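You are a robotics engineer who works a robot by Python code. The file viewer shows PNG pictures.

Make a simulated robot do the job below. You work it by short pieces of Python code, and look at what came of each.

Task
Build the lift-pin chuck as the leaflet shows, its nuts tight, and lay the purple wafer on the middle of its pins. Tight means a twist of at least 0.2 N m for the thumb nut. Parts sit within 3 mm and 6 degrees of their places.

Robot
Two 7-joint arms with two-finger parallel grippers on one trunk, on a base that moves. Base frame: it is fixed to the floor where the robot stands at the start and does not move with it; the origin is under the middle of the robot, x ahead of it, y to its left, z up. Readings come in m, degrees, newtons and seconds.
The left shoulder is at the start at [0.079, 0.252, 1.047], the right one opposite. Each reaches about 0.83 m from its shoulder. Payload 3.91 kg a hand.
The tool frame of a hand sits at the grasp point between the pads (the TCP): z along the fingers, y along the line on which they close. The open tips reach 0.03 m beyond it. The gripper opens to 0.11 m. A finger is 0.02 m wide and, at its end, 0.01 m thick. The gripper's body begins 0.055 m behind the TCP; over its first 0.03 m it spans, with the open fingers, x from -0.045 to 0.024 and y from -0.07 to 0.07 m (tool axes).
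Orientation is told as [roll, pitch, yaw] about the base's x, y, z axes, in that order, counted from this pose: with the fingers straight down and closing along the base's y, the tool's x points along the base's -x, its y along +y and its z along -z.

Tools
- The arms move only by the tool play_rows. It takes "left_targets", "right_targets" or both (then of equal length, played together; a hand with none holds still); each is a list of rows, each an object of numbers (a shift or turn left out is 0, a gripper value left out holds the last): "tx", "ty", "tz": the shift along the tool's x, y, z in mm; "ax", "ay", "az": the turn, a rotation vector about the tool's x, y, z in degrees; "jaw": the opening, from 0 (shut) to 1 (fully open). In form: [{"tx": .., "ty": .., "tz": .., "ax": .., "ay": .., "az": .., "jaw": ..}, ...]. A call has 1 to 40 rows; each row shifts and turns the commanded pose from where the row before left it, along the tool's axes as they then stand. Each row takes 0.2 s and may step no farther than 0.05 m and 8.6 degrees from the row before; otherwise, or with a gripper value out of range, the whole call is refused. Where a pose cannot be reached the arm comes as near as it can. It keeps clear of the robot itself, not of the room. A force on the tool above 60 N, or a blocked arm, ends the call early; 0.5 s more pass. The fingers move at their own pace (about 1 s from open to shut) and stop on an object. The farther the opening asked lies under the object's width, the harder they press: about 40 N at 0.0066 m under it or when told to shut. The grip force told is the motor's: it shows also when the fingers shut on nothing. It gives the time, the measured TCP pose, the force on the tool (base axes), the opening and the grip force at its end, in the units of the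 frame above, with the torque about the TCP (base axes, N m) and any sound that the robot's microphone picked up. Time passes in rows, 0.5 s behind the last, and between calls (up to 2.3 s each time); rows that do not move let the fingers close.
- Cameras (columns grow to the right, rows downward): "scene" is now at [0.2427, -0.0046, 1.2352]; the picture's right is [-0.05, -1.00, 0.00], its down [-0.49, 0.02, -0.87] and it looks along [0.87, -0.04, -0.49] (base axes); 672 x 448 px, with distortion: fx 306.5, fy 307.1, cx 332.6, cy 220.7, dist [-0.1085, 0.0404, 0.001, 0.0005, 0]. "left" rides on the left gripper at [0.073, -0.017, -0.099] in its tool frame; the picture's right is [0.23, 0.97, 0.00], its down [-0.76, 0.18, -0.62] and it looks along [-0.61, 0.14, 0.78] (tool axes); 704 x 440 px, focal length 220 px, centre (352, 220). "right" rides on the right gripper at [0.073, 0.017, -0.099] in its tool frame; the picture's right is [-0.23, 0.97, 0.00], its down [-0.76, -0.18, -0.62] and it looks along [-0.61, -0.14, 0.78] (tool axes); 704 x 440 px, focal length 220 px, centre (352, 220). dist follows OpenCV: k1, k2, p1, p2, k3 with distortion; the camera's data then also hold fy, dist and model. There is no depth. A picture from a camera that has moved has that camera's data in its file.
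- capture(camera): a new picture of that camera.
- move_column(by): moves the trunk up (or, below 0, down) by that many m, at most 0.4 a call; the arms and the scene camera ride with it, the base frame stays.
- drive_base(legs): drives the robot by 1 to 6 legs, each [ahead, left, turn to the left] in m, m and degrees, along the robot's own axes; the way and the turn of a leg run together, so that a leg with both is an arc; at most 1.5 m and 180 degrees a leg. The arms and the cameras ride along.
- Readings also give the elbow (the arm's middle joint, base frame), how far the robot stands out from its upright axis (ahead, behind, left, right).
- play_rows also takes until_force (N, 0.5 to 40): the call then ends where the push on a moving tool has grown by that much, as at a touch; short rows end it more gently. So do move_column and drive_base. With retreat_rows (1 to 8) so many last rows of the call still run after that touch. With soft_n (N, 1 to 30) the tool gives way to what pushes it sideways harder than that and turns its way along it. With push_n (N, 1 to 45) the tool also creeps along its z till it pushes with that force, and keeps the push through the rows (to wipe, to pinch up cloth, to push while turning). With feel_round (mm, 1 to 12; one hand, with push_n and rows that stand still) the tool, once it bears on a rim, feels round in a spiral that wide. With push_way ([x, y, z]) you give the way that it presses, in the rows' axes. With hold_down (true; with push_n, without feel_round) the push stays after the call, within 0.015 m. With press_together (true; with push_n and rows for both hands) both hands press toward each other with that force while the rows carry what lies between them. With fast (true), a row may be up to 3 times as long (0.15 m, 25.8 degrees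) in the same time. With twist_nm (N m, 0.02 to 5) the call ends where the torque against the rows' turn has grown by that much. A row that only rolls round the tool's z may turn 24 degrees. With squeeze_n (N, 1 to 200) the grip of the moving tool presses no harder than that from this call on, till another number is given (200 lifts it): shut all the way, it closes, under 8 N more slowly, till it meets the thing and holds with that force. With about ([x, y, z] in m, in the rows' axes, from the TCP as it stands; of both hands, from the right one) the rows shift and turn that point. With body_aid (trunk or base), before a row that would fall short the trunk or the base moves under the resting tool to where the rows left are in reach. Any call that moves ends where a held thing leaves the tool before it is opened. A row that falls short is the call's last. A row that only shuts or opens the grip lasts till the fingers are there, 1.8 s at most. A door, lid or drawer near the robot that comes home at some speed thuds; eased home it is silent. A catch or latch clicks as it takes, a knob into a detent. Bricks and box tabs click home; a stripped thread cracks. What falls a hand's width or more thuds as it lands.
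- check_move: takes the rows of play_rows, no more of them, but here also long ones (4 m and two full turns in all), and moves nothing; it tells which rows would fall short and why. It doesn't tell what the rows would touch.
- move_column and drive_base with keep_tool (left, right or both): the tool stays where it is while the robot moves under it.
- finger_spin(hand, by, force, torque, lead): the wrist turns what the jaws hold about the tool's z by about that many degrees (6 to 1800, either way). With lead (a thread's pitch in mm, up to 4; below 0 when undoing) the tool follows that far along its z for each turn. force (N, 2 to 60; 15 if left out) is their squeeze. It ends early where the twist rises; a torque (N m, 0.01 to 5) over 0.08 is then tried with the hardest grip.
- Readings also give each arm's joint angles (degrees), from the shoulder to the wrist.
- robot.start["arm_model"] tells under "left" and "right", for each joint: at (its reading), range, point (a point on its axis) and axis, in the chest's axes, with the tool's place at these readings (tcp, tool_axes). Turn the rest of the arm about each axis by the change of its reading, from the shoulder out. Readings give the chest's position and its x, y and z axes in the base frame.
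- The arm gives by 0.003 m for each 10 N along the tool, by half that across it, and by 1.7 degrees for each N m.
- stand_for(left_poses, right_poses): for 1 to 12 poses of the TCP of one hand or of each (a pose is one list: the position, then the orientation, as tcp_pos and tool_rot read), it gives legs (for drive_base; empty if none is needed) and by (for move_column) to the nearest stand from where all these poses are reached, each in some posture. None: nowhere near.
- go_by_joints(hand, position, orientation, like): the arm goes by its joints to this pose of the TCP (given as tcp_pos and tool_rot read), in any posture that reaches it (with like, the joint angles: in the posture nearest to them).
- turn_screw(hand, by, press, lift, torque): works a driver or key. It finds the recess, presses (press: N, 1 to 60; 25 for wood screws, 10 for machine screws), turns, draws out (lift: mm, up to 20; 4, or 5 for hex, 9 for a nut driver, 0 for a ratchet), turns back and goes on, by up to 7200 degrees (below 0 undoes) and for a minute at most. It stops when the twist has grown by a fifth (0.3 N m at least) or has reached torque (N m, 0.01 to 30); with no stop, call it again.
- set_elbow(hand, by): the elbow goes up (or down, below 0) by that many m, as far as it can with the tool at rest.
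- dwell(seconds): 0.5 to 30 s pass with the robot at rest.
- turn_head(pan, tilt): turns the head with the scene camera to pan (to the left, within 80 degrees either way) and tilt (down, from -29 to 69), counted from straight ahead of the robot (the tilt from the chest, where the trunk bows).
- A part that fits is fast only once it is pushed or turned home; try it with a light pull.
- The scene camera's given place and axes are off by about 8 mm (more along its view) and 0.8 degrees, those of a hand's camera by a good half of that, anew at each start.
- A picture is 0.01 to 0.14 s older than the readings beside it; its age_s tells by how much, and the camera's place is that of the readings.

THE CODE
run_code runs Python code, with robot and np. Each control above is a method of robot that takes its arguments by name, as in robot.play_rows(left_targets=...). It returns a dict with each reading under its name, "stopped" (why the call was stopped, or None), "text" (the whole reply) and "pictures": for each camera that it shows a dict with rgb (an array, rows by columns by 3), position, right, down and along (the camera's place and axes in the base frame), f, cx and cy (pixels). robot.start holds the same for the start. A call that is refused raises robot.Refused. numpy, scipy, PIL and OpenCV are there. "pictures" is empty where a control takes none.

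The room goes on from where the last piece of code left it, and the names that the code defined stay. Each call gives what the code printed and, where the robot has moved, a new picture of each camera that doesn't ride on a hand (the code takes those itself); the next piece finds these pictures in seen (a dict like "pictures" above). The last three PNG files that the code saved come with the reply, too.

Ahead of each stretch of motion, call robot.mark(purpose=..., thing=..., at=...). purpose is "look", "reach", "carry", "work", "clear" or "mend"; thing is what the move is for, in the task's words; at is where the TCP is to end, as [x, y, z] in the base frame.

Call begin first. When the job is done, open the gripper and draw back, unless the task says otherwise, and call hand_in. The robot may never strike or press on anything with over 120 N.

Request:
begin()

```text
The code runs in /workdir/runs/start0.
t: 0.0
left_tcp_pos: [0.4254, 0.0754, 1.2334]
left_tool_rot: [0.0, 0.0, 0.1]
left_wrist_force: [-0.1, -0.4, 0.0]
left_moment: [0.0, 0.01, -0.05]
left_gripper_width: 0.11
left_grip_force: 0.1
left_joint angles: [166.8, 17.4, -84.1, 76.4, 129.5, -115.2, 70.5]
left_elbow: [0.3123, 0.3225, 1.2749]
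right_tcp_pos: [0.3721, -0.2974, 1.1596]
right_tool_rot: [-0.1, -0.1, 0.1]
right_wrist_force: [0.9, 0.0, 0.4]
right_moment: [-0.02, 0.0, 0.02]
right_gripper_width: 0.1101
right_grip_force: 0.0
right_joint angles: [26.9, 134.1, 38.9, 108.5, 140.9, -97.1, 40.2]
right_elbow: [0.1284, -0.4791, 1.2888]
trunk travel left (down, up): [-0.309, 0.206]
robot x, y, heading: [-0.0013, 0.0014, 0.2]
stands out: [0.473, 0.314, 0.393, 0.559]
chest position: [0.0626, -0.0004, 1.0582]
chest axes: [[0.8373, 0.0, -0.5468], [0.0, 1.0, 0.0], [0.5468, 0.0, 0.8373]]
head pan, tilt: [-2.6, 29.3]
at 0 s; pictures: scene
```

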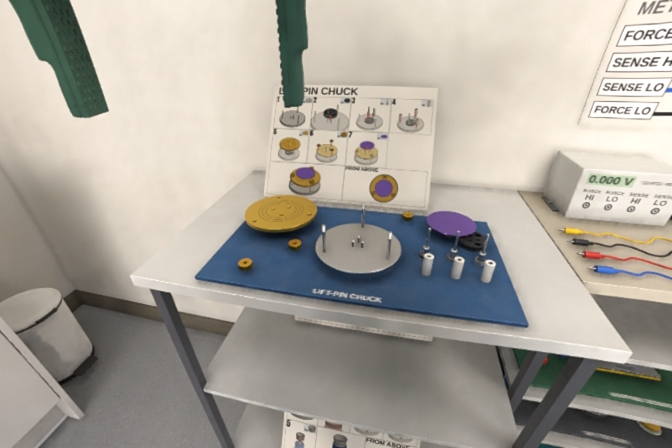

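```python
from PIL import Image
import cv2, json
print({k:v for k,v in robot.start.items() if k not in('pictures','text')})
def save(p,name,box=None,s=1):
    im=Image.fromarray(p['rgb'] if isinstance(p,dict) else p)
    if box: im=im.crop(box)
    if s!=1: im=im.resize((int(im.width*s),int(im.height*s)),Image.LANCZOS)
    im.save(name)
sc=robot.capture(camera='scene')['pictures']['scene']
print({k:v for k,v in sc.items() if k!='rgb'})
save(sc,'a.png',(180,70,550,340),4)
l=robot.capture(camera='left')['pictures']['left'];save(l,'l.png',None,2)
r=robot.capture(camera='right')['pictures']['right'];save(r,'r.png',None,2)
print({k:v for k,v in l.items() if k!='rgb'})
```

```text
{'stopped': None, 't': 0.0, 'left_tcp_pos': [0.4254, 0.0754, 1.2334], 'left_tool_rot': [0.0, 0.0, 0.1], 'left_wrist_force': [-0.1, -0.4, 0.0], 'left_moment': [0.0, 0.01, -0.05], 'left_gripper_width': 0.11, 'left_grip_force': 0.1, 'left_joint angles': [166.8, 17.4, -84.1, 76.4, 129.5, -115.2, 70.5], 'left_elbow': [0.3123, 0.3225, 1.2749], 'right_tcp_pos': [0.3721, -0.2974, 1.1596], 'right_tool_rot': [-0.1, -0.1, 0.1], 'right_wrist_force': [0.9, 0.0, 0.4], 'right_moment': [-0.02, 0.0, 0.02], 'right_gripper_width': 0.1101, 'right_grip_force': 0.0, 'right_joint angles': [26.9, 134.1, 38.9, 108.5, 140.9, -97.1, 40.2], 'right_elbow': [0.1284, -0.4791, 1.2888], 'trunk travel left (down, up)': [-0.309, 0.206], 'robot x, y, heading': [-0.0013, 0.0014, 0.2], 'stands out': [0.473, 0.314, 0.393, 0.559], 'chest position': [0.0626, -0.0004, 1.0582], 'chest axes': [[0.8373, 0.0, -0.5468], [0.0, 1.0, 0.0], [0.5468, 0.0, 0.8373]], 'head pan, tilt': [-2.6, 29.3], 'arm_model': {'left': {'at': [166.83, 17.38, -84.13, 76.41, 129.47, -115.18, 70.53], 'range': [[-66.0, 170.0], [-23.0, 147.0], [-147.0, 147.0], [2.0, 144.0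], [-164.0, 164.0], [-115.0, 115.0], [-172.0, 172.0]], 'point': [[0.02, 0.182, 0.0], [0.02, 0.252, 0.0], [0.0417, 0.2818, 0.0928], [0.0914, 0.3229, 0.3186], [0.1, 0.2545, 0.3949], [0.1042, 0.0764, 0.5039], [0.1343, 0.0764, 0.4579]], 'axis': [[0.0, -1.0, 0.0], [-0.9737, 0.0, 0.2279], [-0.2175, -0.2987, -0.9292], [0.9755, -0.0976, -0.197], [-0.0202, 0.8526, -0.5222], [-0.7891, -0.3343, -0.5154], [-0.547, 0.0007, 0.8371]], 'slides': [False, False, False, False, False, False, False], 'tcp': [0.2081, 0.0763, 0.3449], 'tool_axes': [[-0.8371, -0.001, -0.547], [-0.0004, 1.0, -0.0011], [0.547, -0.0007, -0.8371]]}, 'right': {'at': [26.88, 134.13, 38.85, 108.48, 140.92, -97.12, 40.24], 'range': [[-66.0, 170.0], [-23.0, 147.0], [-147.0, 147.0], [2.0, 144.0], [-164.0, 164.0], [-115.0, 115.0], [-172.0, 172.0]], 'point': [[0.02, -0.182, 0.0], [0.02, -0.252, 0.0], [-0.0114, -0.3237, 0.062], [-0.07, -0.4778, 0.2293], [-0.0187, -0.4309, 0.3051], [0.0994, -0.2969, 0.4132], [0.1296, -0.2969, 0.3672]], 'axis': [[0.0, -1.0, 0.0], [-0.892, 0.0, -0.4521], [-0.3148, -0.7177, 0.6211], [-0.8122, 0.5423, 0.2149], [0.5656, 0.6418, 0.5179], [0.5405, -0.7628, 0.3551], [0.548, -0.001, -0.8365]], 'slides': [False, False, False, False, False, False, False], 'tcp': [0.2035, -0.297, 0.2543], 'tool_axes': [[-0.8365, -0.001, -0.548], [-0.0003, 1.0, -0.0014], [0.548, -0.001, -0.8365]]}}}
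{'position': array([ 0.2427, -0.0046,  1.2352]), 'right': array([-0.0455, -0.999 ,  0.    ]), 'down': array([-0.4886,  0.0222, -0.8723]), 'along': array([ 0.8713, -0.0397, -0.4891]), 'f': 306.5, 'cx': 332.6, 'cy': 220.7, 'fy': 307.1, 'dist': array([-0.1085,  0.0404,  0.001 ,  0.0005,  0.    ]), 'model': 'radial', 'age_s': 0.036}
{'position': array([0.3535, 0.0585, 1.3325]), 'right': array([-2.296e-01,  9.733e-01, -3.000e-04]), 'down': array([0.7607, 0.1796, 0.6239]), 'along': array([ 0.6072,  0.1431, -0.7816]), 'f': 219.6, 'cx': 352.0, 'cy': 220.0, 'age_s': 0.035}
at 0 s; pictures: a.png, l.png, r.png
```

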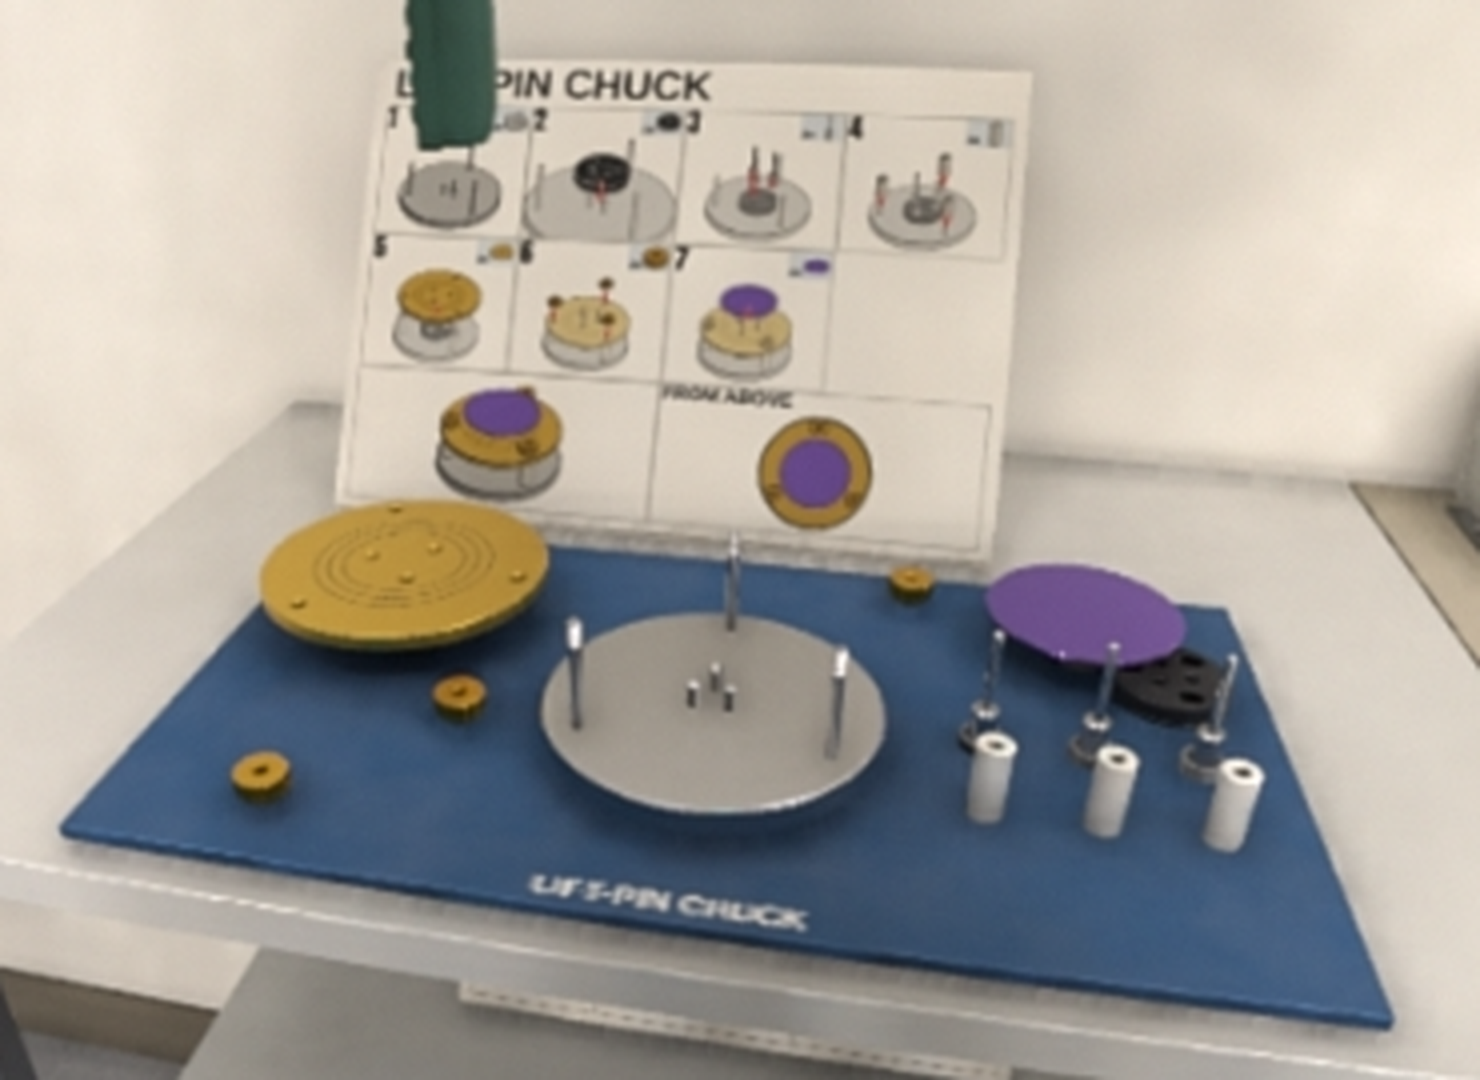

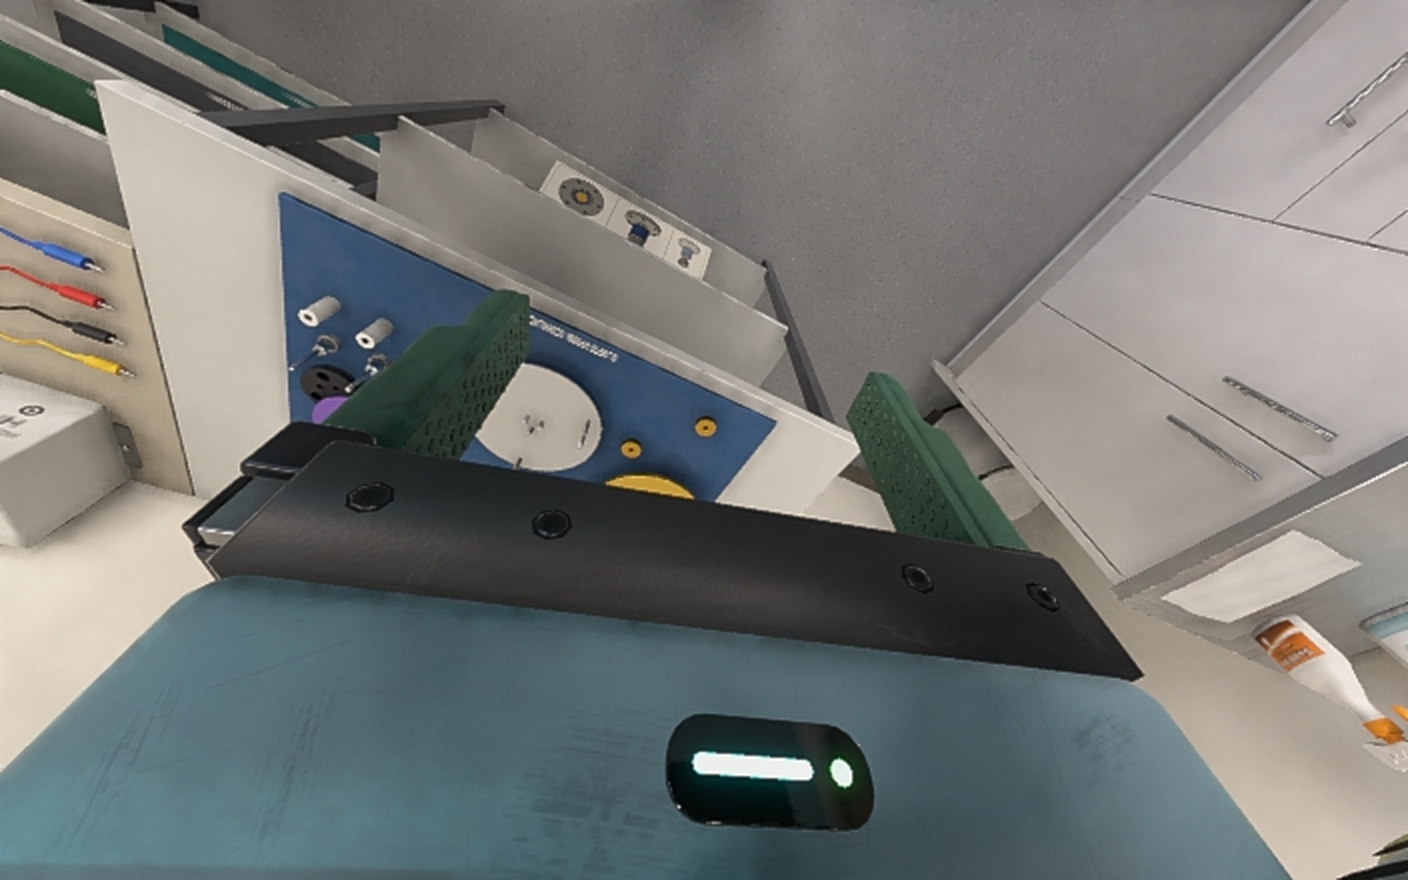

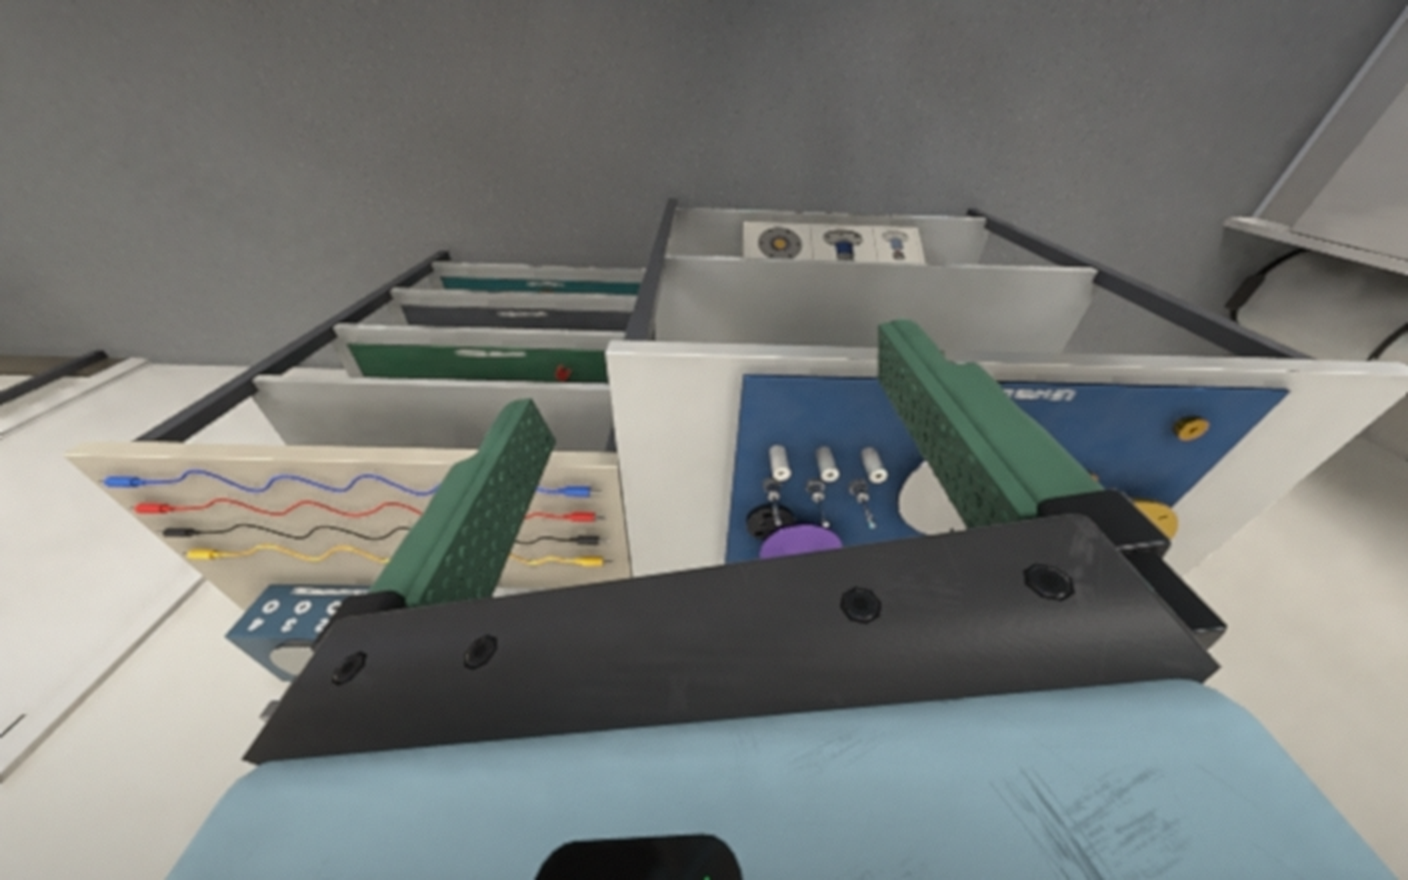

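```python
def cap(cam,n=4):
    ps=[robot.capture(camera=cam)['pictures'][cam] for _ in range(n)]
    p=dict(ps[-1]); p['rgb']=np.clip(np.mean([q['rgb'].astype(float) for q in ps],0)+.5,0,255).astype(np.uint8)
    p['cam']=cam
    return p
S0=cap('scene',8);L0=cap('left',4);R0=cap('right',4)
print(np.abs(S0['rgb'].astype(int)-sc['rgb']).mean())
save(S0,'a.png',(260,80,445,215),8)
save(S0,'b.png',(395,195,515,295),10)
save(S0,'c.png',(230,185,410,285),8)
```

```text
0.6314063385770975
at 0 s; pictures: a.png, b.png, c.png
```

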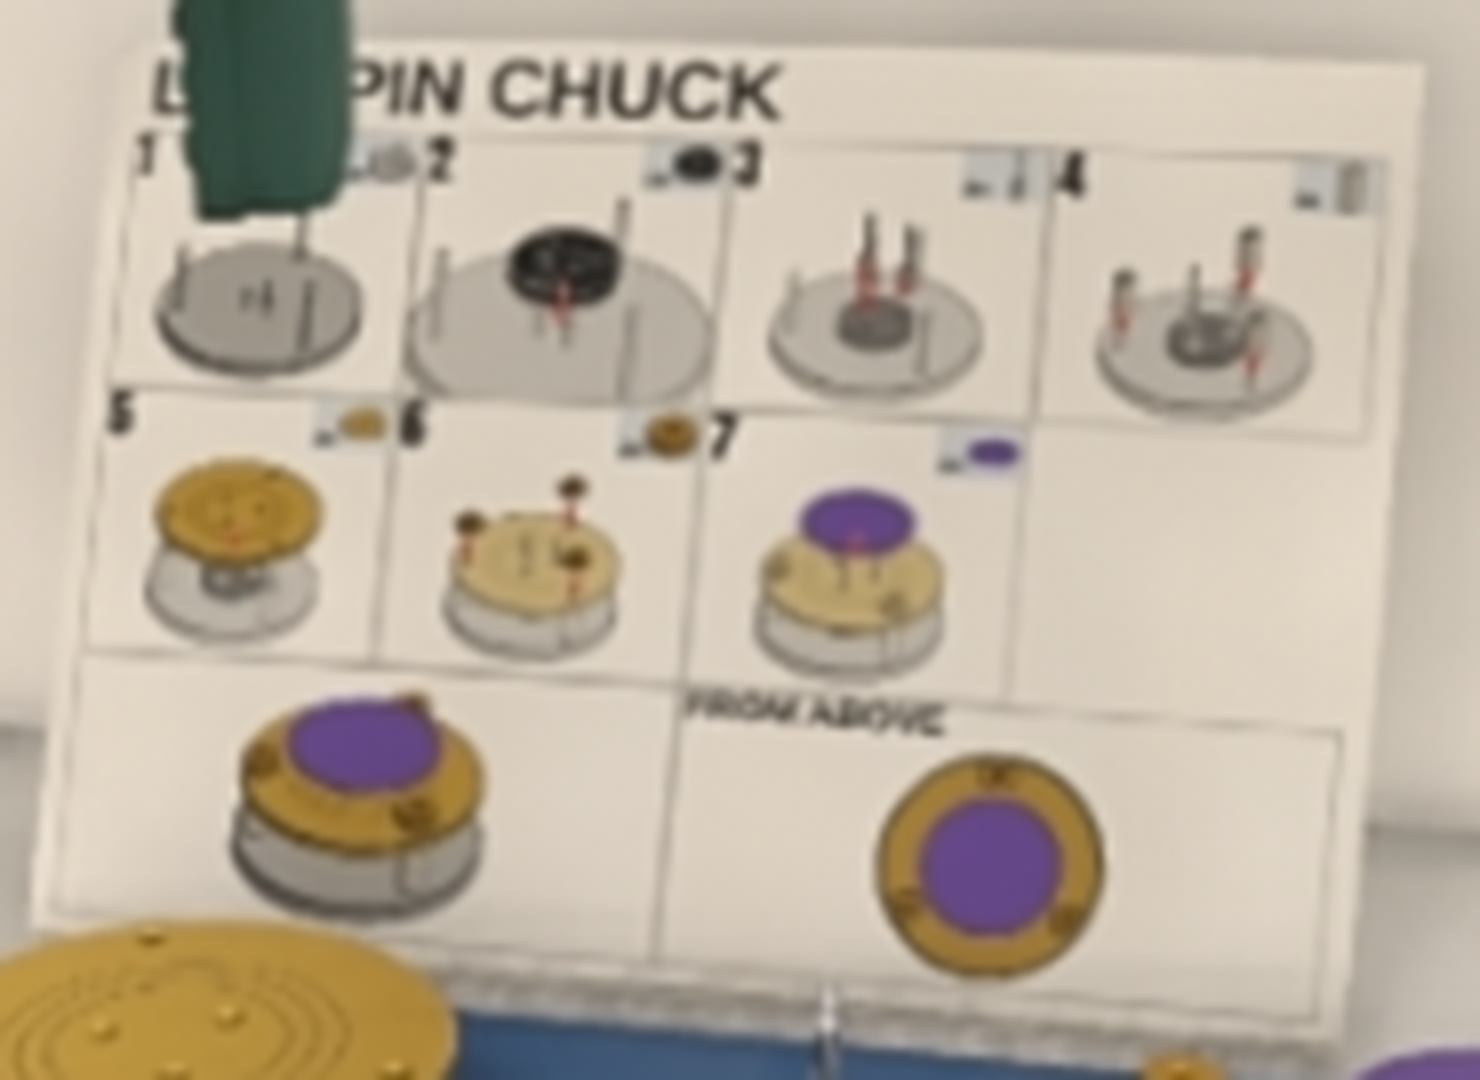

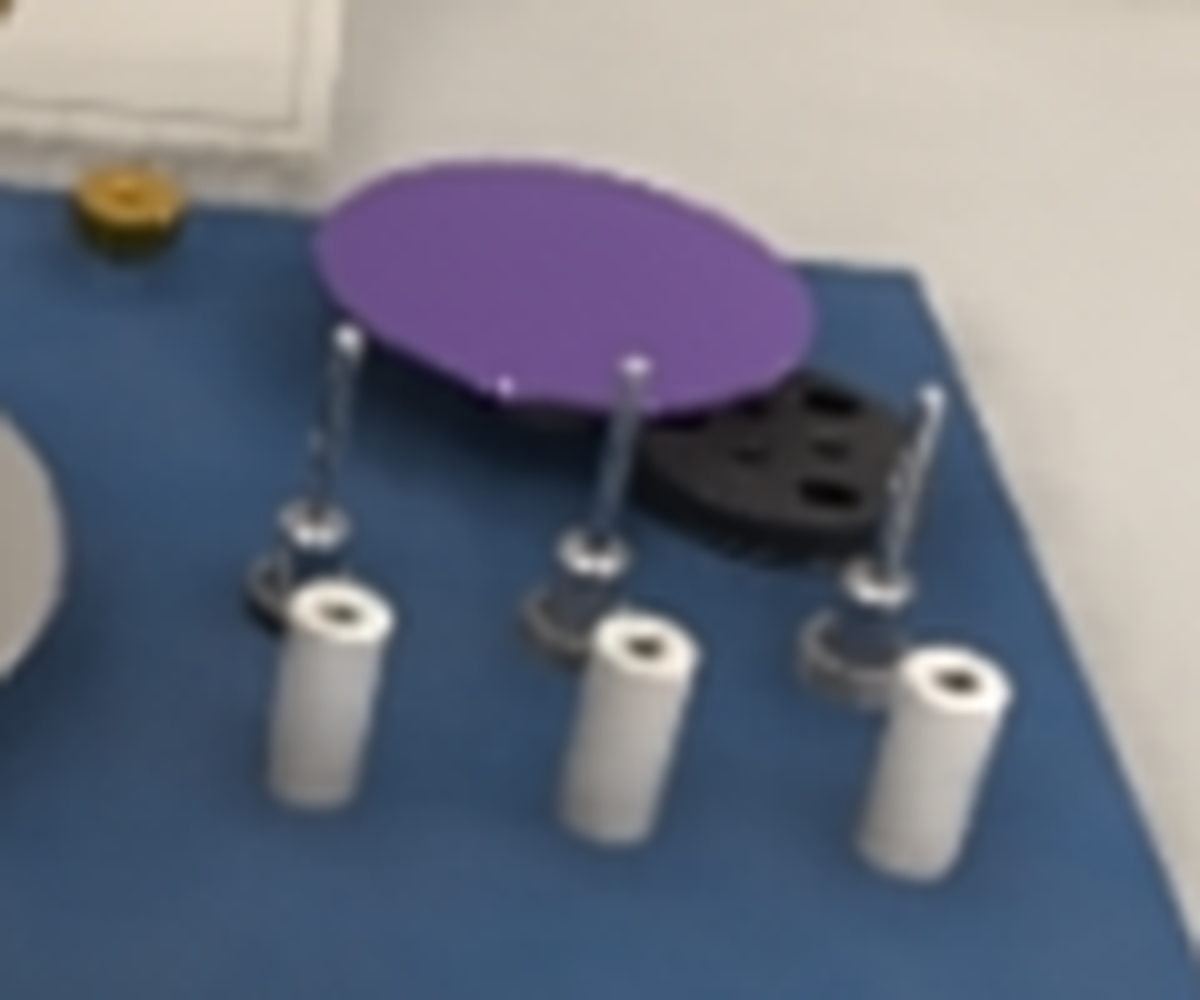

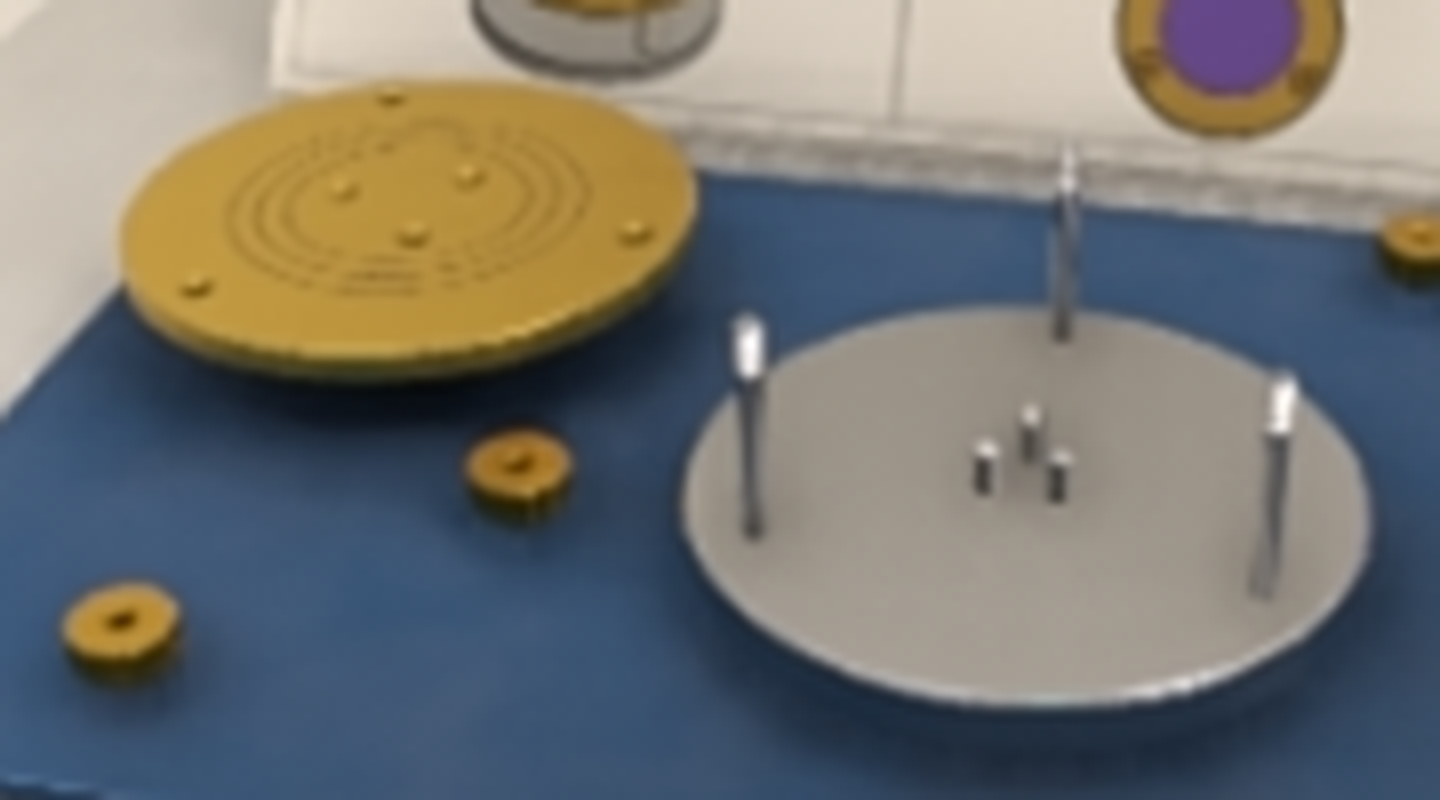

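```python
from scipy.spatial.transform import Rotation as Rot
from scipy.optimize import least_squares
np.set_printoptions(precision=4,suppress=True,linewidth=160)
def camR(p):
    M=np.stack([p['right'],p['down'],p['along']],1).astype(float)
    U,_,Vt=np.linalg.svd(M); return U@Vt
def KK(p): return np.array([[p['f'],0,p['cx']],[0,p.get('fy',p['f']),p['cy']],[0,0,1.]])
def DD(p): return np.array(p['dist'],float) if p.get('dist') is not None else np.zeros(5)
def ray(p,u,v):
    x=cv2.undistortPointsIter(np.array([[[u,v]]],float),KK(p),DD(p),None,None,(cv2.TERM_CRITERIA_COUNT|cv2.TERM_CRITERIA_EPS,50,1e-9))[0,0]
    d=camR(p)@np.array([x[0],x[1],1.]); return np.array(p['position'],float),d/np.linalg.norm(d)
def proj(p,X):
    X=np.atleast_2d(np.array(X,float)); Xc=(X-p['position'])@camR(p)
    x=Xc[:,0]/Xc[:,2];y=Xc[:,1]/Xc[:,2];k1,k2,p1,p2,k3=DD(p);r2=x*x+y*y
    a=1+k1*r2+k2*r2**2+k3*r2**3
    xd=x*a+2*p1*x*y+p2*(r2+2*x*x);yd=y*a+p1*(r2+2*y*y)+2*p2*x*y
    K=KK(p);return np.stack([K[0,0]*xd+K[0,2],K[1,1]*yd+K[1,2]],1)
def onz(p,u,v,z):
    o,d=ray(p,u,v);return o+d*(z-o[2])/d[2]
def tri(obs):
    A=np.zeros((3,3));b=np.zeros(3)
    for p,u,v in obs:
        o,d=ray(p,u,v);M=np.eye(3)-np.outer(d,d);A+=M;b+=M@o
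    X=np.linalg.solve(A,b)
    return X,[np.round(proj(p,X)[0]-[u,v],1) for p,u,v in obs]
from PIL import ImageDraw
def zoom(p,name,box,s,marks=None,grid=10,gain=1.0,curves=None):
    a=p['rgb'].astype(float)
    if gain!=1: a=255*(a/255)**(1/gain)
    im=Image.fromarray(a.astype(np.uint8)).crop(box); im=im.resize((int(im.width*s),int(im.height*s)),Image.BICUBIC)
    d=ImageDraw.Draw(im)
    f=lambda u,v:((u-box[0]+.5)*s,(v-box[1]+.5)*s)
    if grid:
        for u in range((box[0]//grid+1)*grid,box[2],grid):
            x,_=f(u,0); d.line([(x,0),(x,8)],fill=(255,0,0)); d.text((x+2,8),str(u),fill=(255,0,0))
        for v in range((box[1]//grid+1)*grid,box[3],grid):
            _,y=f(0,v); d.line([(0,y),(8,y)],fill=(255,0,0)); d.text((10,y-5),str(v),fill=(255,0,0))
    if marks is not None:
        for u,v in marks:
            x,y=f(u,v); d.line([(x-5,y),(x+5,y)],fill=(255,0,0)); d.line([(x,y-5),(x,y+5)],fill=(255,0,0))
    if curves is not None:
        for c in curves:
            for u,v in c:
                x,y=f(u,v); d.ellipse([x-.8,y-.8,x+.8,y+.8],fill=(255,0,0))
    im.save(name)
zoom(L0,'a.png',(130,85,400,260),5)
zoom(R0,'b.png',(350,170,660,290),5)
zoom(S0,'c.png',(185,185,545,335),4)
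```

```text
at 0 s; pictures: a.png, b.png, c.png
```

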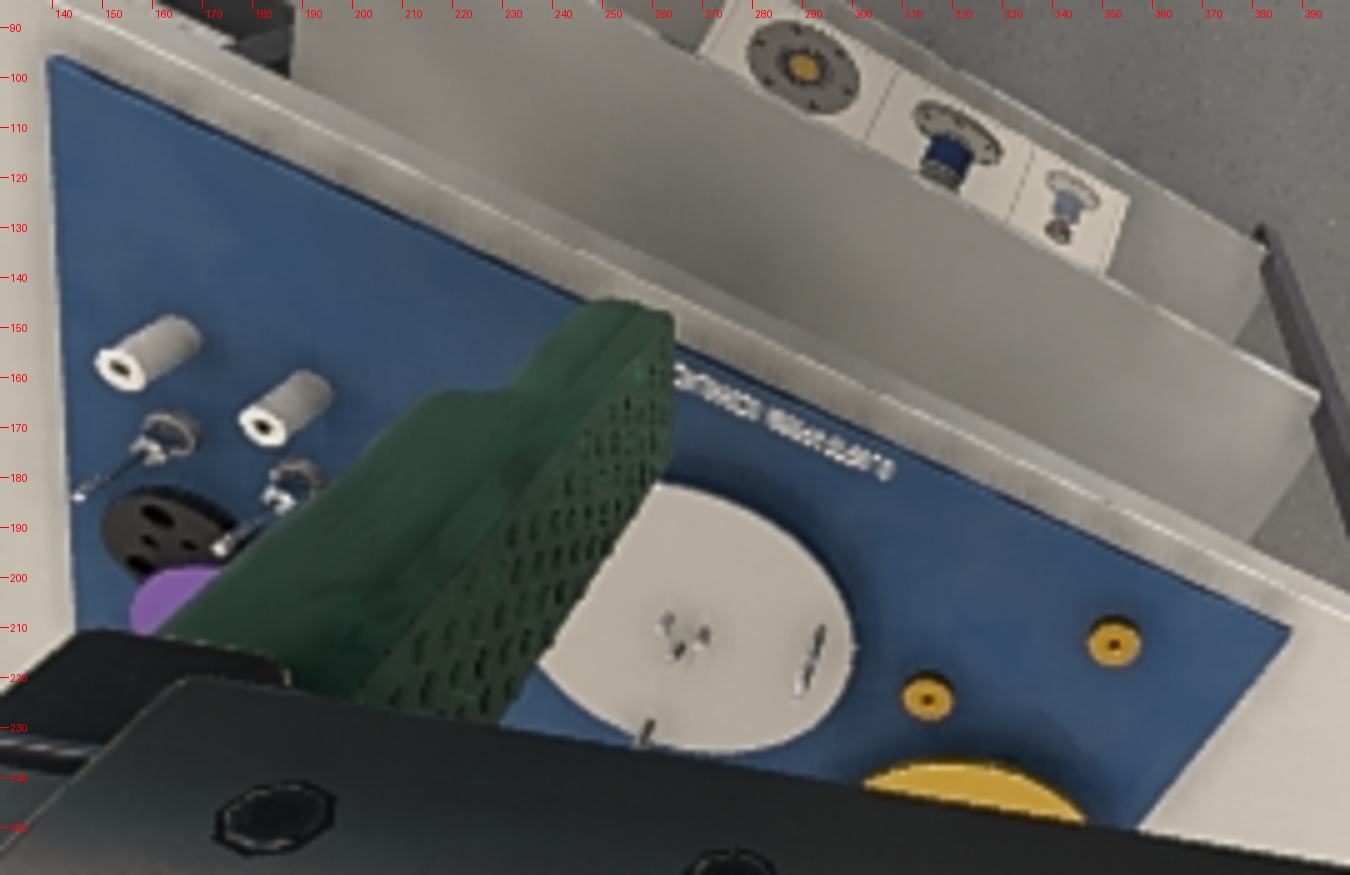

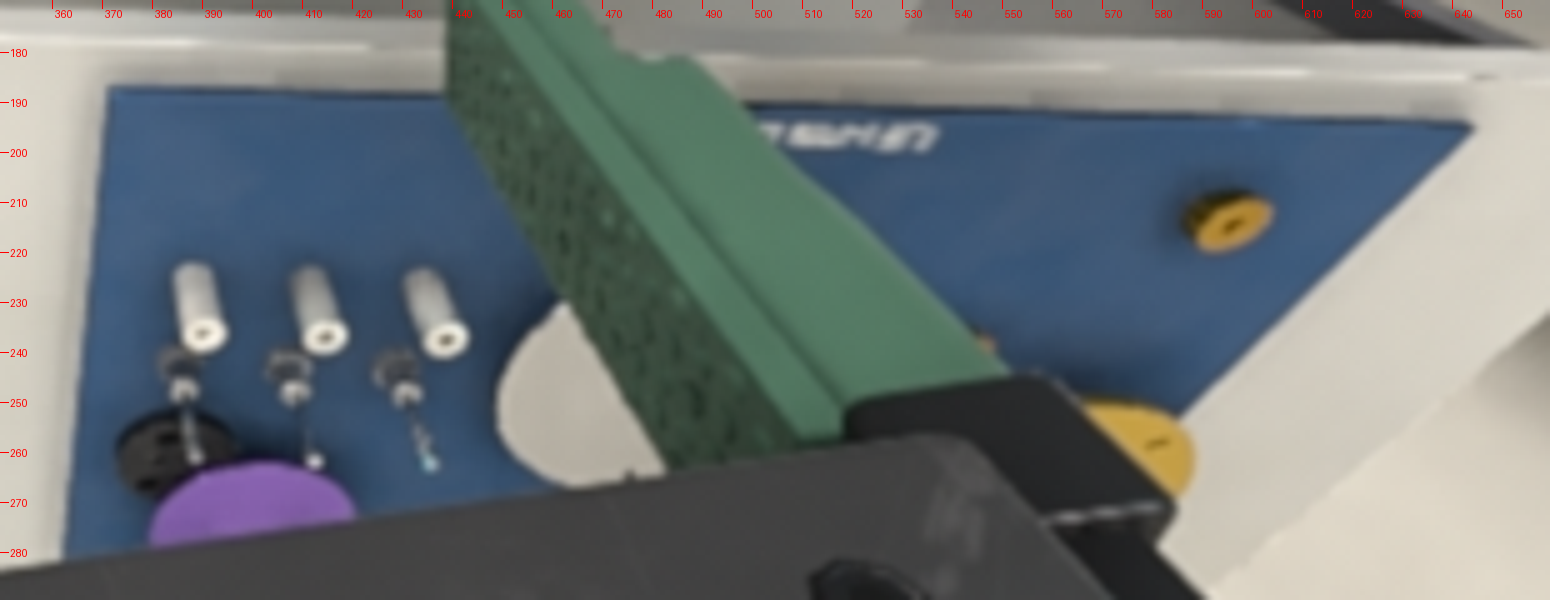

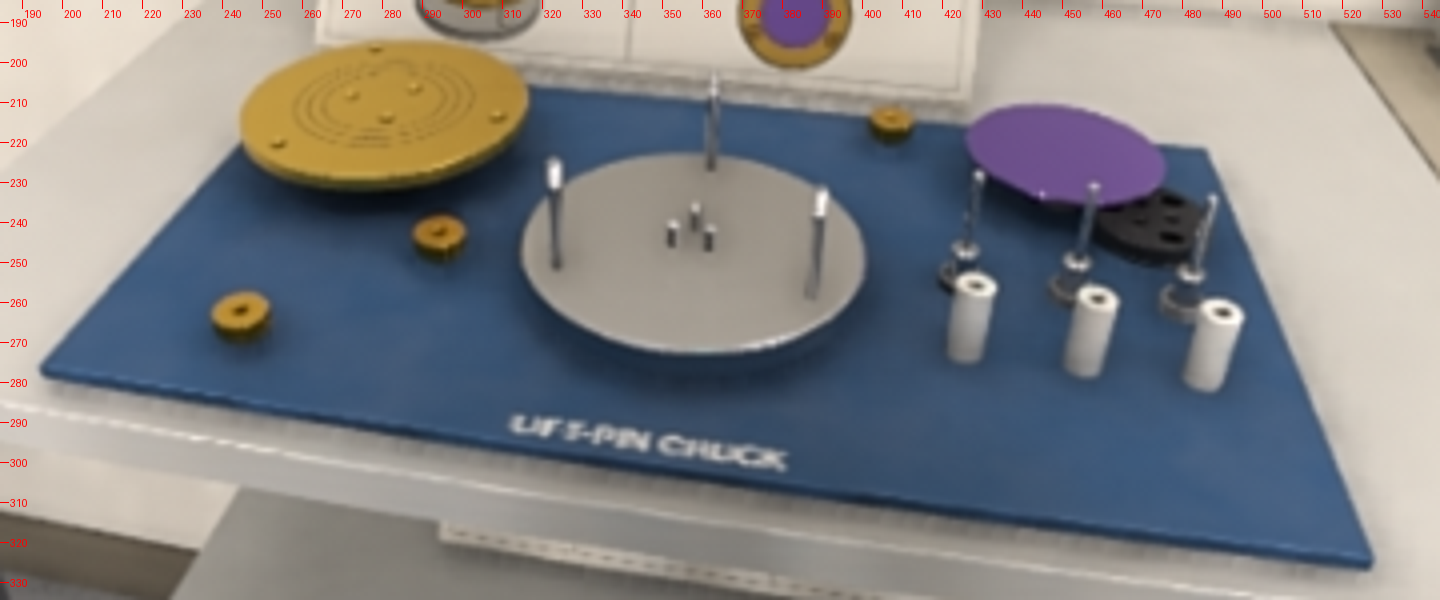

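```python
def Z(p,box,s): return lambda x,y:(p,box[0]+x/s-.5,box[1]+y/s-.5)
l_=Z(L0,(130,85),5);r_=Z(R0,(350,170),5);s_=Z(S0,(185,185),4)
OBS={
'matFR':[l_(48,62),r_(107,89),s_(1371,560)],
'matFL':[l_(1290,631),r_(1474,128),s_(42,369)],
'sp3':[l_(120,369),r_(203,333),s_(1222,313)],
'sp2':[l_(263,427),r_(325,337),s_(1098,299)],
'sp1':[r_(446,340),s_(976,286)],
'pin3':[l_(78,496),r_(195,459),s_(1213,199)],
'pin2':[l_(219,549),r_(315,461),s_(1094,187)],
'pin1':[r_(430,464),s_(979,176)],
'nutA':[l_(1114,645),r_(1233,225),s_(241,311)],
'nutB':[l_(927,699),s_(439,232)],
'studLb':[l_(821,628),s_(557,267)],
'studLt':[l_(799,695),s_(554,160)],
'studFb':[l_(650,722),s_(711,168)],
}
for k,o in OBS.items(): print(k,*tri(o))
```

```text
matFR [ 0.5103 -0.2895  0.9033] [array([-3.1,  1.5]), array([1.8, 1.7]), array([0.7, 5.9])]
matFL [0.6418 0.2108 0.9041] [array([-1.6,  0.8]), array([1.8, 1. ]), array([-1.5,  2.9])]
sp3 [ 0.6048 -0.2703  0.9406] [array([-2.9,  1.8]), array([1.7, 1.4]), array([0.3, 5.1])]
sp2 [ 0.6181 -0.2238  0.9401] [array([-2.6,  1.7]), array([1.7, 1.4]), array([0. , 4.8])]
sp1 [ 0.6312 -0.1787  0.9422] [array([1.2, 2.5]), array([1. , 3.1])]
pin3 [ 0.6492 -0.2822  0.9653] [array([-3. ,  1.9]), array([1.7, 1.4]), array([0.3, 5. ])]
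pin2 [ 0.6622 -0.2353  0.965 ] [array([-2.4,  1.7]), array([1.7, 1.5]), array([0.2, 4.7])]
pin1 [ 0.6772 -0.1911  0.9655] [array([1.3, 2.7]), array([0.9, 3.2])]
nutA [0.66   0.1275 0.9176] [array([-1.6,  0.9]), array([1.9, 1.3]), array([-1.2,  3.4])]
nutB [0.6937 0.0458 0.9386] [array([-1.6,  0.3]), array([-2. ,  0.8])]
studLb [ 0.6625 -0.0053  0.94  ] [array([-1.8,  0.3]), array([-2.2,  0.9])]
studLt [ 0.6548 -0.0039  0.9955] [array([-2.5,  0.4]), array([-2.9,  1.2])]
studFb [ 0.7319 -0.0786  0.9451] [array([-1.8,  0.3]), array([-1.9,  0.9])]
at 0 s; pictures: none, as the robot has not moved
```

```python
AM=robot.start['arm_model']
R_DOWN=np.diag([-1.,1,-1])
def rpy2R(rpy): return Rot.from_euler('xyz',rpy,degrees=True).as_matrix()@R_DOWN
def R2rpy(R): return Rot.from_matrix(R@R_DOWN.T).as_euler('xyz',degrees=True)
def fk(h,q,full=False):
    m=AM[h];R=np.eye(3);t=np.zeros(3);pts=[]
    for i in range(7):
        a=np.array(m['axis'][i]);a=a/np.linalg.norm(a);p=np.array(m['point'][i])
        pts.append(R@p+t)
        Ri=Rot.from_rotvec(a*np.radians(q[i]-m['at'][i])).as_matrix()
        t=t+R@(p-Ri@p);R=R@Ri
    P=R@np.array(m['tcp'])+t;RT=R@np.array(m['tool_axes']).T
    return (P,RT,pts) if full else (P,RT)
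st=robot.start
Cp=np.array(st['chest position']);CR=np.array(st['chest axes']).T
for h in('left','right'):
    P,RT,pts=fk(h,AM[h]['at'],True);print(Cp+CR@P,R2rpy(CR@RT));print(np.array([Cp+CR@p for p in pts]))
for k,(x,y,z) in {'plate':(385,103,.945),'wafer':(1066,155,.94),'nutC':(891,119,.918),'car':(1155,220,.916),'base':(694,240,.922),'nutB':(439,232,.918),'nutA':(241,311,.918),'matBR':(1208,149,.904),'leafBL':(317,45,.904),'leafBR':(968,103,.904)}.items():
    print(k,onz(*s_(x,y+16),z))
print(robot.stand_for(left_poses=[[0.80,0.17,0.96,0,0,-90],[0.66,0.13,0.935,0,0,0]],right_poses=[[0.79,-0.19,0.935,0,0,0],[0.77,0.0,0.96,0,0,90],[0.6,-0.27,0.95,0,0,0]])['text'])
```

```text
[0.4254 0.0759 1.2332] [-0.0402 -0.0158  0.0555]
[[0.0793 0.1816 1.0473]
 [0.0793 0.2516 1.0473]
 [0.1483 0.2814 1.1131]
 [0.3133 0.3225 1.275 ]
 [0.3623 0.2541 1.3342]
 [0.4254 0.076  1.4231]
 [0.4254 0.076  1.3682]]
[ 0.372  -0.2974  1.1599] [-0.0576 -0.0826  0.0578]
[[ 0.0793 -0.1824  1.0473]
 [ 0.0793 -0.2524  1.0473]
 [ 0.087  -0.3241  1.1163]
 [ 0.1294 -0.4782  1.2885]
 [ 0.2138 -0.4313  1.3239]
 [ 0.3718 -0.2973  1.3498]
 [ 0.3719 -0.2973  1.2948]]
plate [0.791  0.0752 0.945 ]
wafer [ 0.7327 -0.2552  0.94  ]
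nutC [ 0.8113 -0.1919  0.918 ]
car [ 0.7102 -0.2959  0.916 ]
base [ 0.6965 -0.0711  0.922 ]
nutB [0.714  0.0447 0.918 ]
nutA [0.6579 0.125  0.918 ]
matBR [ 0.795  -0.3689  0.904 ]
leafBL [0.949  0.1379 0.904 ]
leafBR [ 0.8535 -0.2504  0.904 ]
legs: [[0.3, 0.075, 0.0]]
by: 0.0
at 0 s; pictures: scene
```

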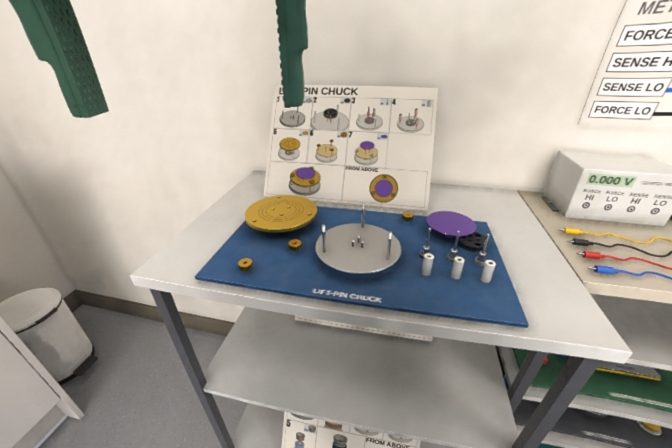

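```python
TH=np.radians(-14.7);U=np.array([np.cos(TH),np.sin(TH),0]);W=np.array([-np.sin(TH),np.cos(TH),0])
def ik(h,P,R,Cp,CR,q0,wq=1e-4,marg=3):
    rg=np.array(AM[h]['range']);q0=np.clip(np.array(q0,float),rg[:,0]+marg+.01,rg[:,1]-marg-.01)
    Pc=CR.T@(np.array(P)-Cp);Rc=CR.T@R
    def f(q):
        p,r=fk(h,q);return np.r_[(p-Pc)*10,Rot.from_matrix(r@Rc.T).as_rotvec(),(q-q0)*wq]
    s=least_squares(f,q0,bounds=(rg[:,0]+marg,rg[:,1]-marg),max_nfev=60)
    e=f(s.x);return s.x,np.linalg.norm(e[:3])/10,np.degrees(np.linalg.norm(e[3:6])),Cp+CR@fk(h,s.x,True)[2][3]
for ub in(0.17,0.21):
    B=U*ub+W*0.108;Rz=Rot.from_euler('z',TH).as_matrix();C2=B+Rz@Cp;CR2=Rz@CR
    print('base',B)
    for h,n,P,yaw in [('right','car',[.71,-.296,.935],-15),('right','carup',[.71,-.296,1.04],-15),('right','chuck',[.6965,-.071,.95],-15),('right','chuckup',[.6965,-.071,1.06],-15),('right','nutC',[.811,-.192,.935],-15),('right','nutCup',[.811,-.192,1.0],-15),('right','sp3',[.605,-.27,.95],-15),('right','plate',np.array([.791,.075,.96])-W*.08,75),('right','plateup',np.array([.791,.075,1.03])-W*.08,75),('left','plate',np.array([.791,.075,.96])+W*.08,-105),('left','plate2',np.array([.6965,-.071,1.03])+W*.08,-105),('left','nutA',[.658,.125,.935],-15),('left','studF',[.755,-.09,1.03],-15)]:
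        q0=[50,60,70,70,100,-90,0] if h=='right' else [50,60,-70,70,-100,-90,0]
        best=None
        for qq in([60,60,30,70,140,-90,0],[60,60,-30,70,-140,-90,0],[90,20,-80,70,110,-90,0],[90,20,80,70,110,-90,0],[90,20,80,70,-110,-90,0],[90,20,-80,70,-110,-90,0]):
            s=ik(h,P,rpy2R([0,0,yaw]),C2,CR2,qq)
            if best is None or s[1]+s[2]*.01<best[1]+best[2]*.01-1e-4: best=s
        print(h,n,np.round(best[0]),round(best[1],4),round(best[2],1),best[3])
```

```text
base [0.1918 0.0613 0.    ]
right car [ 114.   32.  -62.   83.   79. -112.   47.] 0.0 0.0 [ 0.452  -0.4252  1.0152]
right carup [ 134.   31.  -75.   75.   94. -112.   46.] 0.0 0.0 [ 0.4518 -0.418   1.1128]
right chuck [ 118.    7.  -66.   84.   82. -112.   74.] 0.0 0.0 [ 0.5234 -0.3012  1.0289]
right chuckup [ 136.    6.  -72.   74.   98. -112.   72.] 0.0 0.0 [ 0.5157 -0.2912  1.1312]
right nutC [ 117.    2.  -52.   47.   58. -111.   37.] 0.0 0.0 [ 0.5301 -0.2759  1.0283]
right nutCup [ 127.    1.  -59.   39.   68. -112.   35.] 0.0 0.0 [ 0.5304 -0.2667  1.0854]
right sp3 [ 115.   44.  -63.  110.   92. -112.   66.] 0.0 0.0 [ 0.402  -0.4716  1.024 ]
right plate [ 122.  -14.  -61.   48.   68. -110.  -32.] 0.0 0.0 [ 0.5379 -0.1804  1.0531]
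right plateup [ 133.  -17.  -63.   38.   76. -112.  -36.] 0.0 0.0 [ 0.5299 -0.1623  1.1117]
left plate [ 119.   38.  -65.   87.   85. -112.  -43.] 0.0 0.0 [0.6494 0.3898 1.0375]
left plate2 [ 131.   20.  -71.   87.   97. -112.  -20.] 0.0 0.0 [0.6621 0.2861 1.1015]
left nutA [ 112.   41.  -62.  120.   93. -112.   77.] 0.0 0.0 [0.6396 0.4102 1.0084]
left studF [ 132.   -0.  -69.   57.   86. -112.   58.] 0.0 0.0 [0.6421 0.174  1.1069]
base [0.2305 0.0512 0.    ]
right car [ 113.   37.  -63.   94.   83. -112.   55.] 0.0 0.0 [ 0.4706 -0.4556  1.0131]
right carup [ 134.   36.  -75.   86.   98. -112.   54.] 0.0 0.0 [ 0.4704 -0.4498  1.1108]
right chuck [ 118.    9.  -67.   93.   85. -112.   82.] 0.0 0.0 [ 0.5582 -0.3229  1.0271]
right chuckup [ 136.    8.  -71.   84.  101. -112.   80.] 0.0 0.0 [ 0.5507 -0.315   1.1296]
right nutC [ 116.   10.  -60.   65.   70. -112.   49.] 0.0 0.0 [ 0.5554 -0.3291  1.0194]
right nutCup [ 127.   10.  -67.   59.   81. -112.   49.] 0.0 0.0 [ 0.556  -0.3263  1.0794]
right sp3 [ 114.   47.  -62.  119.   95. -112.   72.] 0.0 0.0 [ 0.4256 -0.492   1.0223]
right plate [ 120.   -9.  -64.   63.   74. -112.  -21.] 0.0 0.0 [ 0.5773 -0.2176  1.0424]
right plateup [ 132.  -10.  -68.   56.   85. -112.  -23.] 0.0 0.0 [ 0.572  -0.2098  1.1071]
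left plate [ 118.   43.  -65.   97.   89. -112.  -37.] 0.0 0.0 [0.678  0.4061 1.0355]
left plate2 [ 131.   22.  -70.   97.  100. -112.  -12.] 0.0 0.0 [0.7007 0.2902 1.0998]
left nutA [ 111.   43.  -61.  129.   96. -112.   84.] 0.0 0.0 [0.6739 0.4097 1.0068]
left studF [ 131.    4.  -70.   71.   91. -112.   68.] 0.0 0.0 [0.6889 0.1884 1.1044]
at 0 s; pictures: none, as the robot has not moved
```

```python
robot.mark(purpose='reach',thing='lift-pin chuck parts',at=[0.515,-0.331,1.16])
d=np.array([0.2305,0.0512]);v=Rot.from_euler('z',7.35,degrees=True).apply([*d,0])/0.9973
last=robot.drive_base(legs=[[float(v[0]),float(v[1]),-14.9]]);print(last['text'])
S1=cap('scene',6)
robot.mark(purpose='look',thing='lift-pin chuck parts',at=last['right_tcp_pos'])
last=robot.turn_head(pan=0,tilt=48);print(last['text'])
S2=cap('scene',6);L2=cap('left');R2=cap('right')
save(S1,'a.png',None,2);save(L2,'b.png',None,2);save(R2,'c.png',None,2)
print(S2['position'],S2['along'])
```

```text
t: 2.1
left_tcp_pos: [0.6576, 0.0172, 1.2315]
left_tool_rot: [0.0, 0.0, -14.8]
left_wrist_force: [0.8, 0.1, -0.3]
left_moment: [0.03, -0.01, 0.01]
left_gripper_width: 0.11
left_grip_force: 0.0
left_joint angles: [166.8, 17.4, -84.1, 76.4, 129.5, -115.2, 70.5]
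left_elbow: [0.6137, 0.2888, 1.2721]
right_tcp_pos: [0.5099, -0.3294, 1.1597]
right_tool_rot: [0.0, -0.1, -14.9]
right_wrist_force: [0.3, 0.2, -0.1]
right_moment: [-0.01, 0.0, 0.01]
right_gripper_width: 0.1101
right_grip_force: 0.0
right_joint angles: [26.9, 134.1, 38.8, 108.5, 140.9, -97.1, 40.2]
right_elbow: [0.2279, -0.4427, 1.286]
trunk travel left (down, up): [-0.309, 0.206]
robot x, y, heading: [0.2257, 0.0533, -14.9]
stands out: [0.473, 0.314, 0.393, 0.559]
chest position: [0.2865, 0.0378, 1.0584]
chest axes: [[0.8089, -0.2146, -0.5473], [0.2563, 0.9666, -0.0002], [0.5291, -0.1401, 0.8369]]
head pan, tilt: [-2.6, 29.3]
t: 3.2
left_tcp_pos: [0.6573, 0.0171, 1.2318]
left_tool_rot: [0.0, 0.0, -14.8]
left_wrist_force: [-0.1, 1.4, -0.1]
left_moment: [-0.05, -0.03, 0.0]
left_gripper_width: 0.11
left_grip_force: 0.0
left_joint angles: [166.8, 17.4, -84.1, 76.4, 129.5, -115.2, 70.5]
left_elbow: [0.6137, 0.2888, 1.2721]
right_tcp_pos: [0.5095, -0.3294, 1.1599]
right_tool_rot: [0.0, -0.1, -14.9]
right_wrist_force: [0.4, 0.4, 0.3]
right_moment: [0.01, 0.03, 0.02]
right_gripper_width: 0.1101
right_grip_force: 0.1
right_joint angles: [26.9, 134.1, 38.9, 108.5, 140.9, -97.1, 40.2]
right_elbow: [0.2295, -0.4442, 1.2877]
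trunk travel left (down, up): [-0.309, 0.206]
robot x, y, heading: [0.2261, 0.0534, -14.9]
stands out: [0.473, 0.314, 0.393, 0.559]
chest position: [0.2862, 0.0378, 1.0584]
chest axes: [[0.8092, -0.2148, -0.5468], [0.2566, 0.9665, 0.0], [0.5285, -0.1403, 0.8373]]
head pan, tilt: [-1.4, 37.8]
cut short: leg 1
[ 0.4554 -0.0098  1.2208] [ 0.7591 -0.2212 -0.6122]
at 3 s; pictures: scene, a.png, b.png, c.png
```

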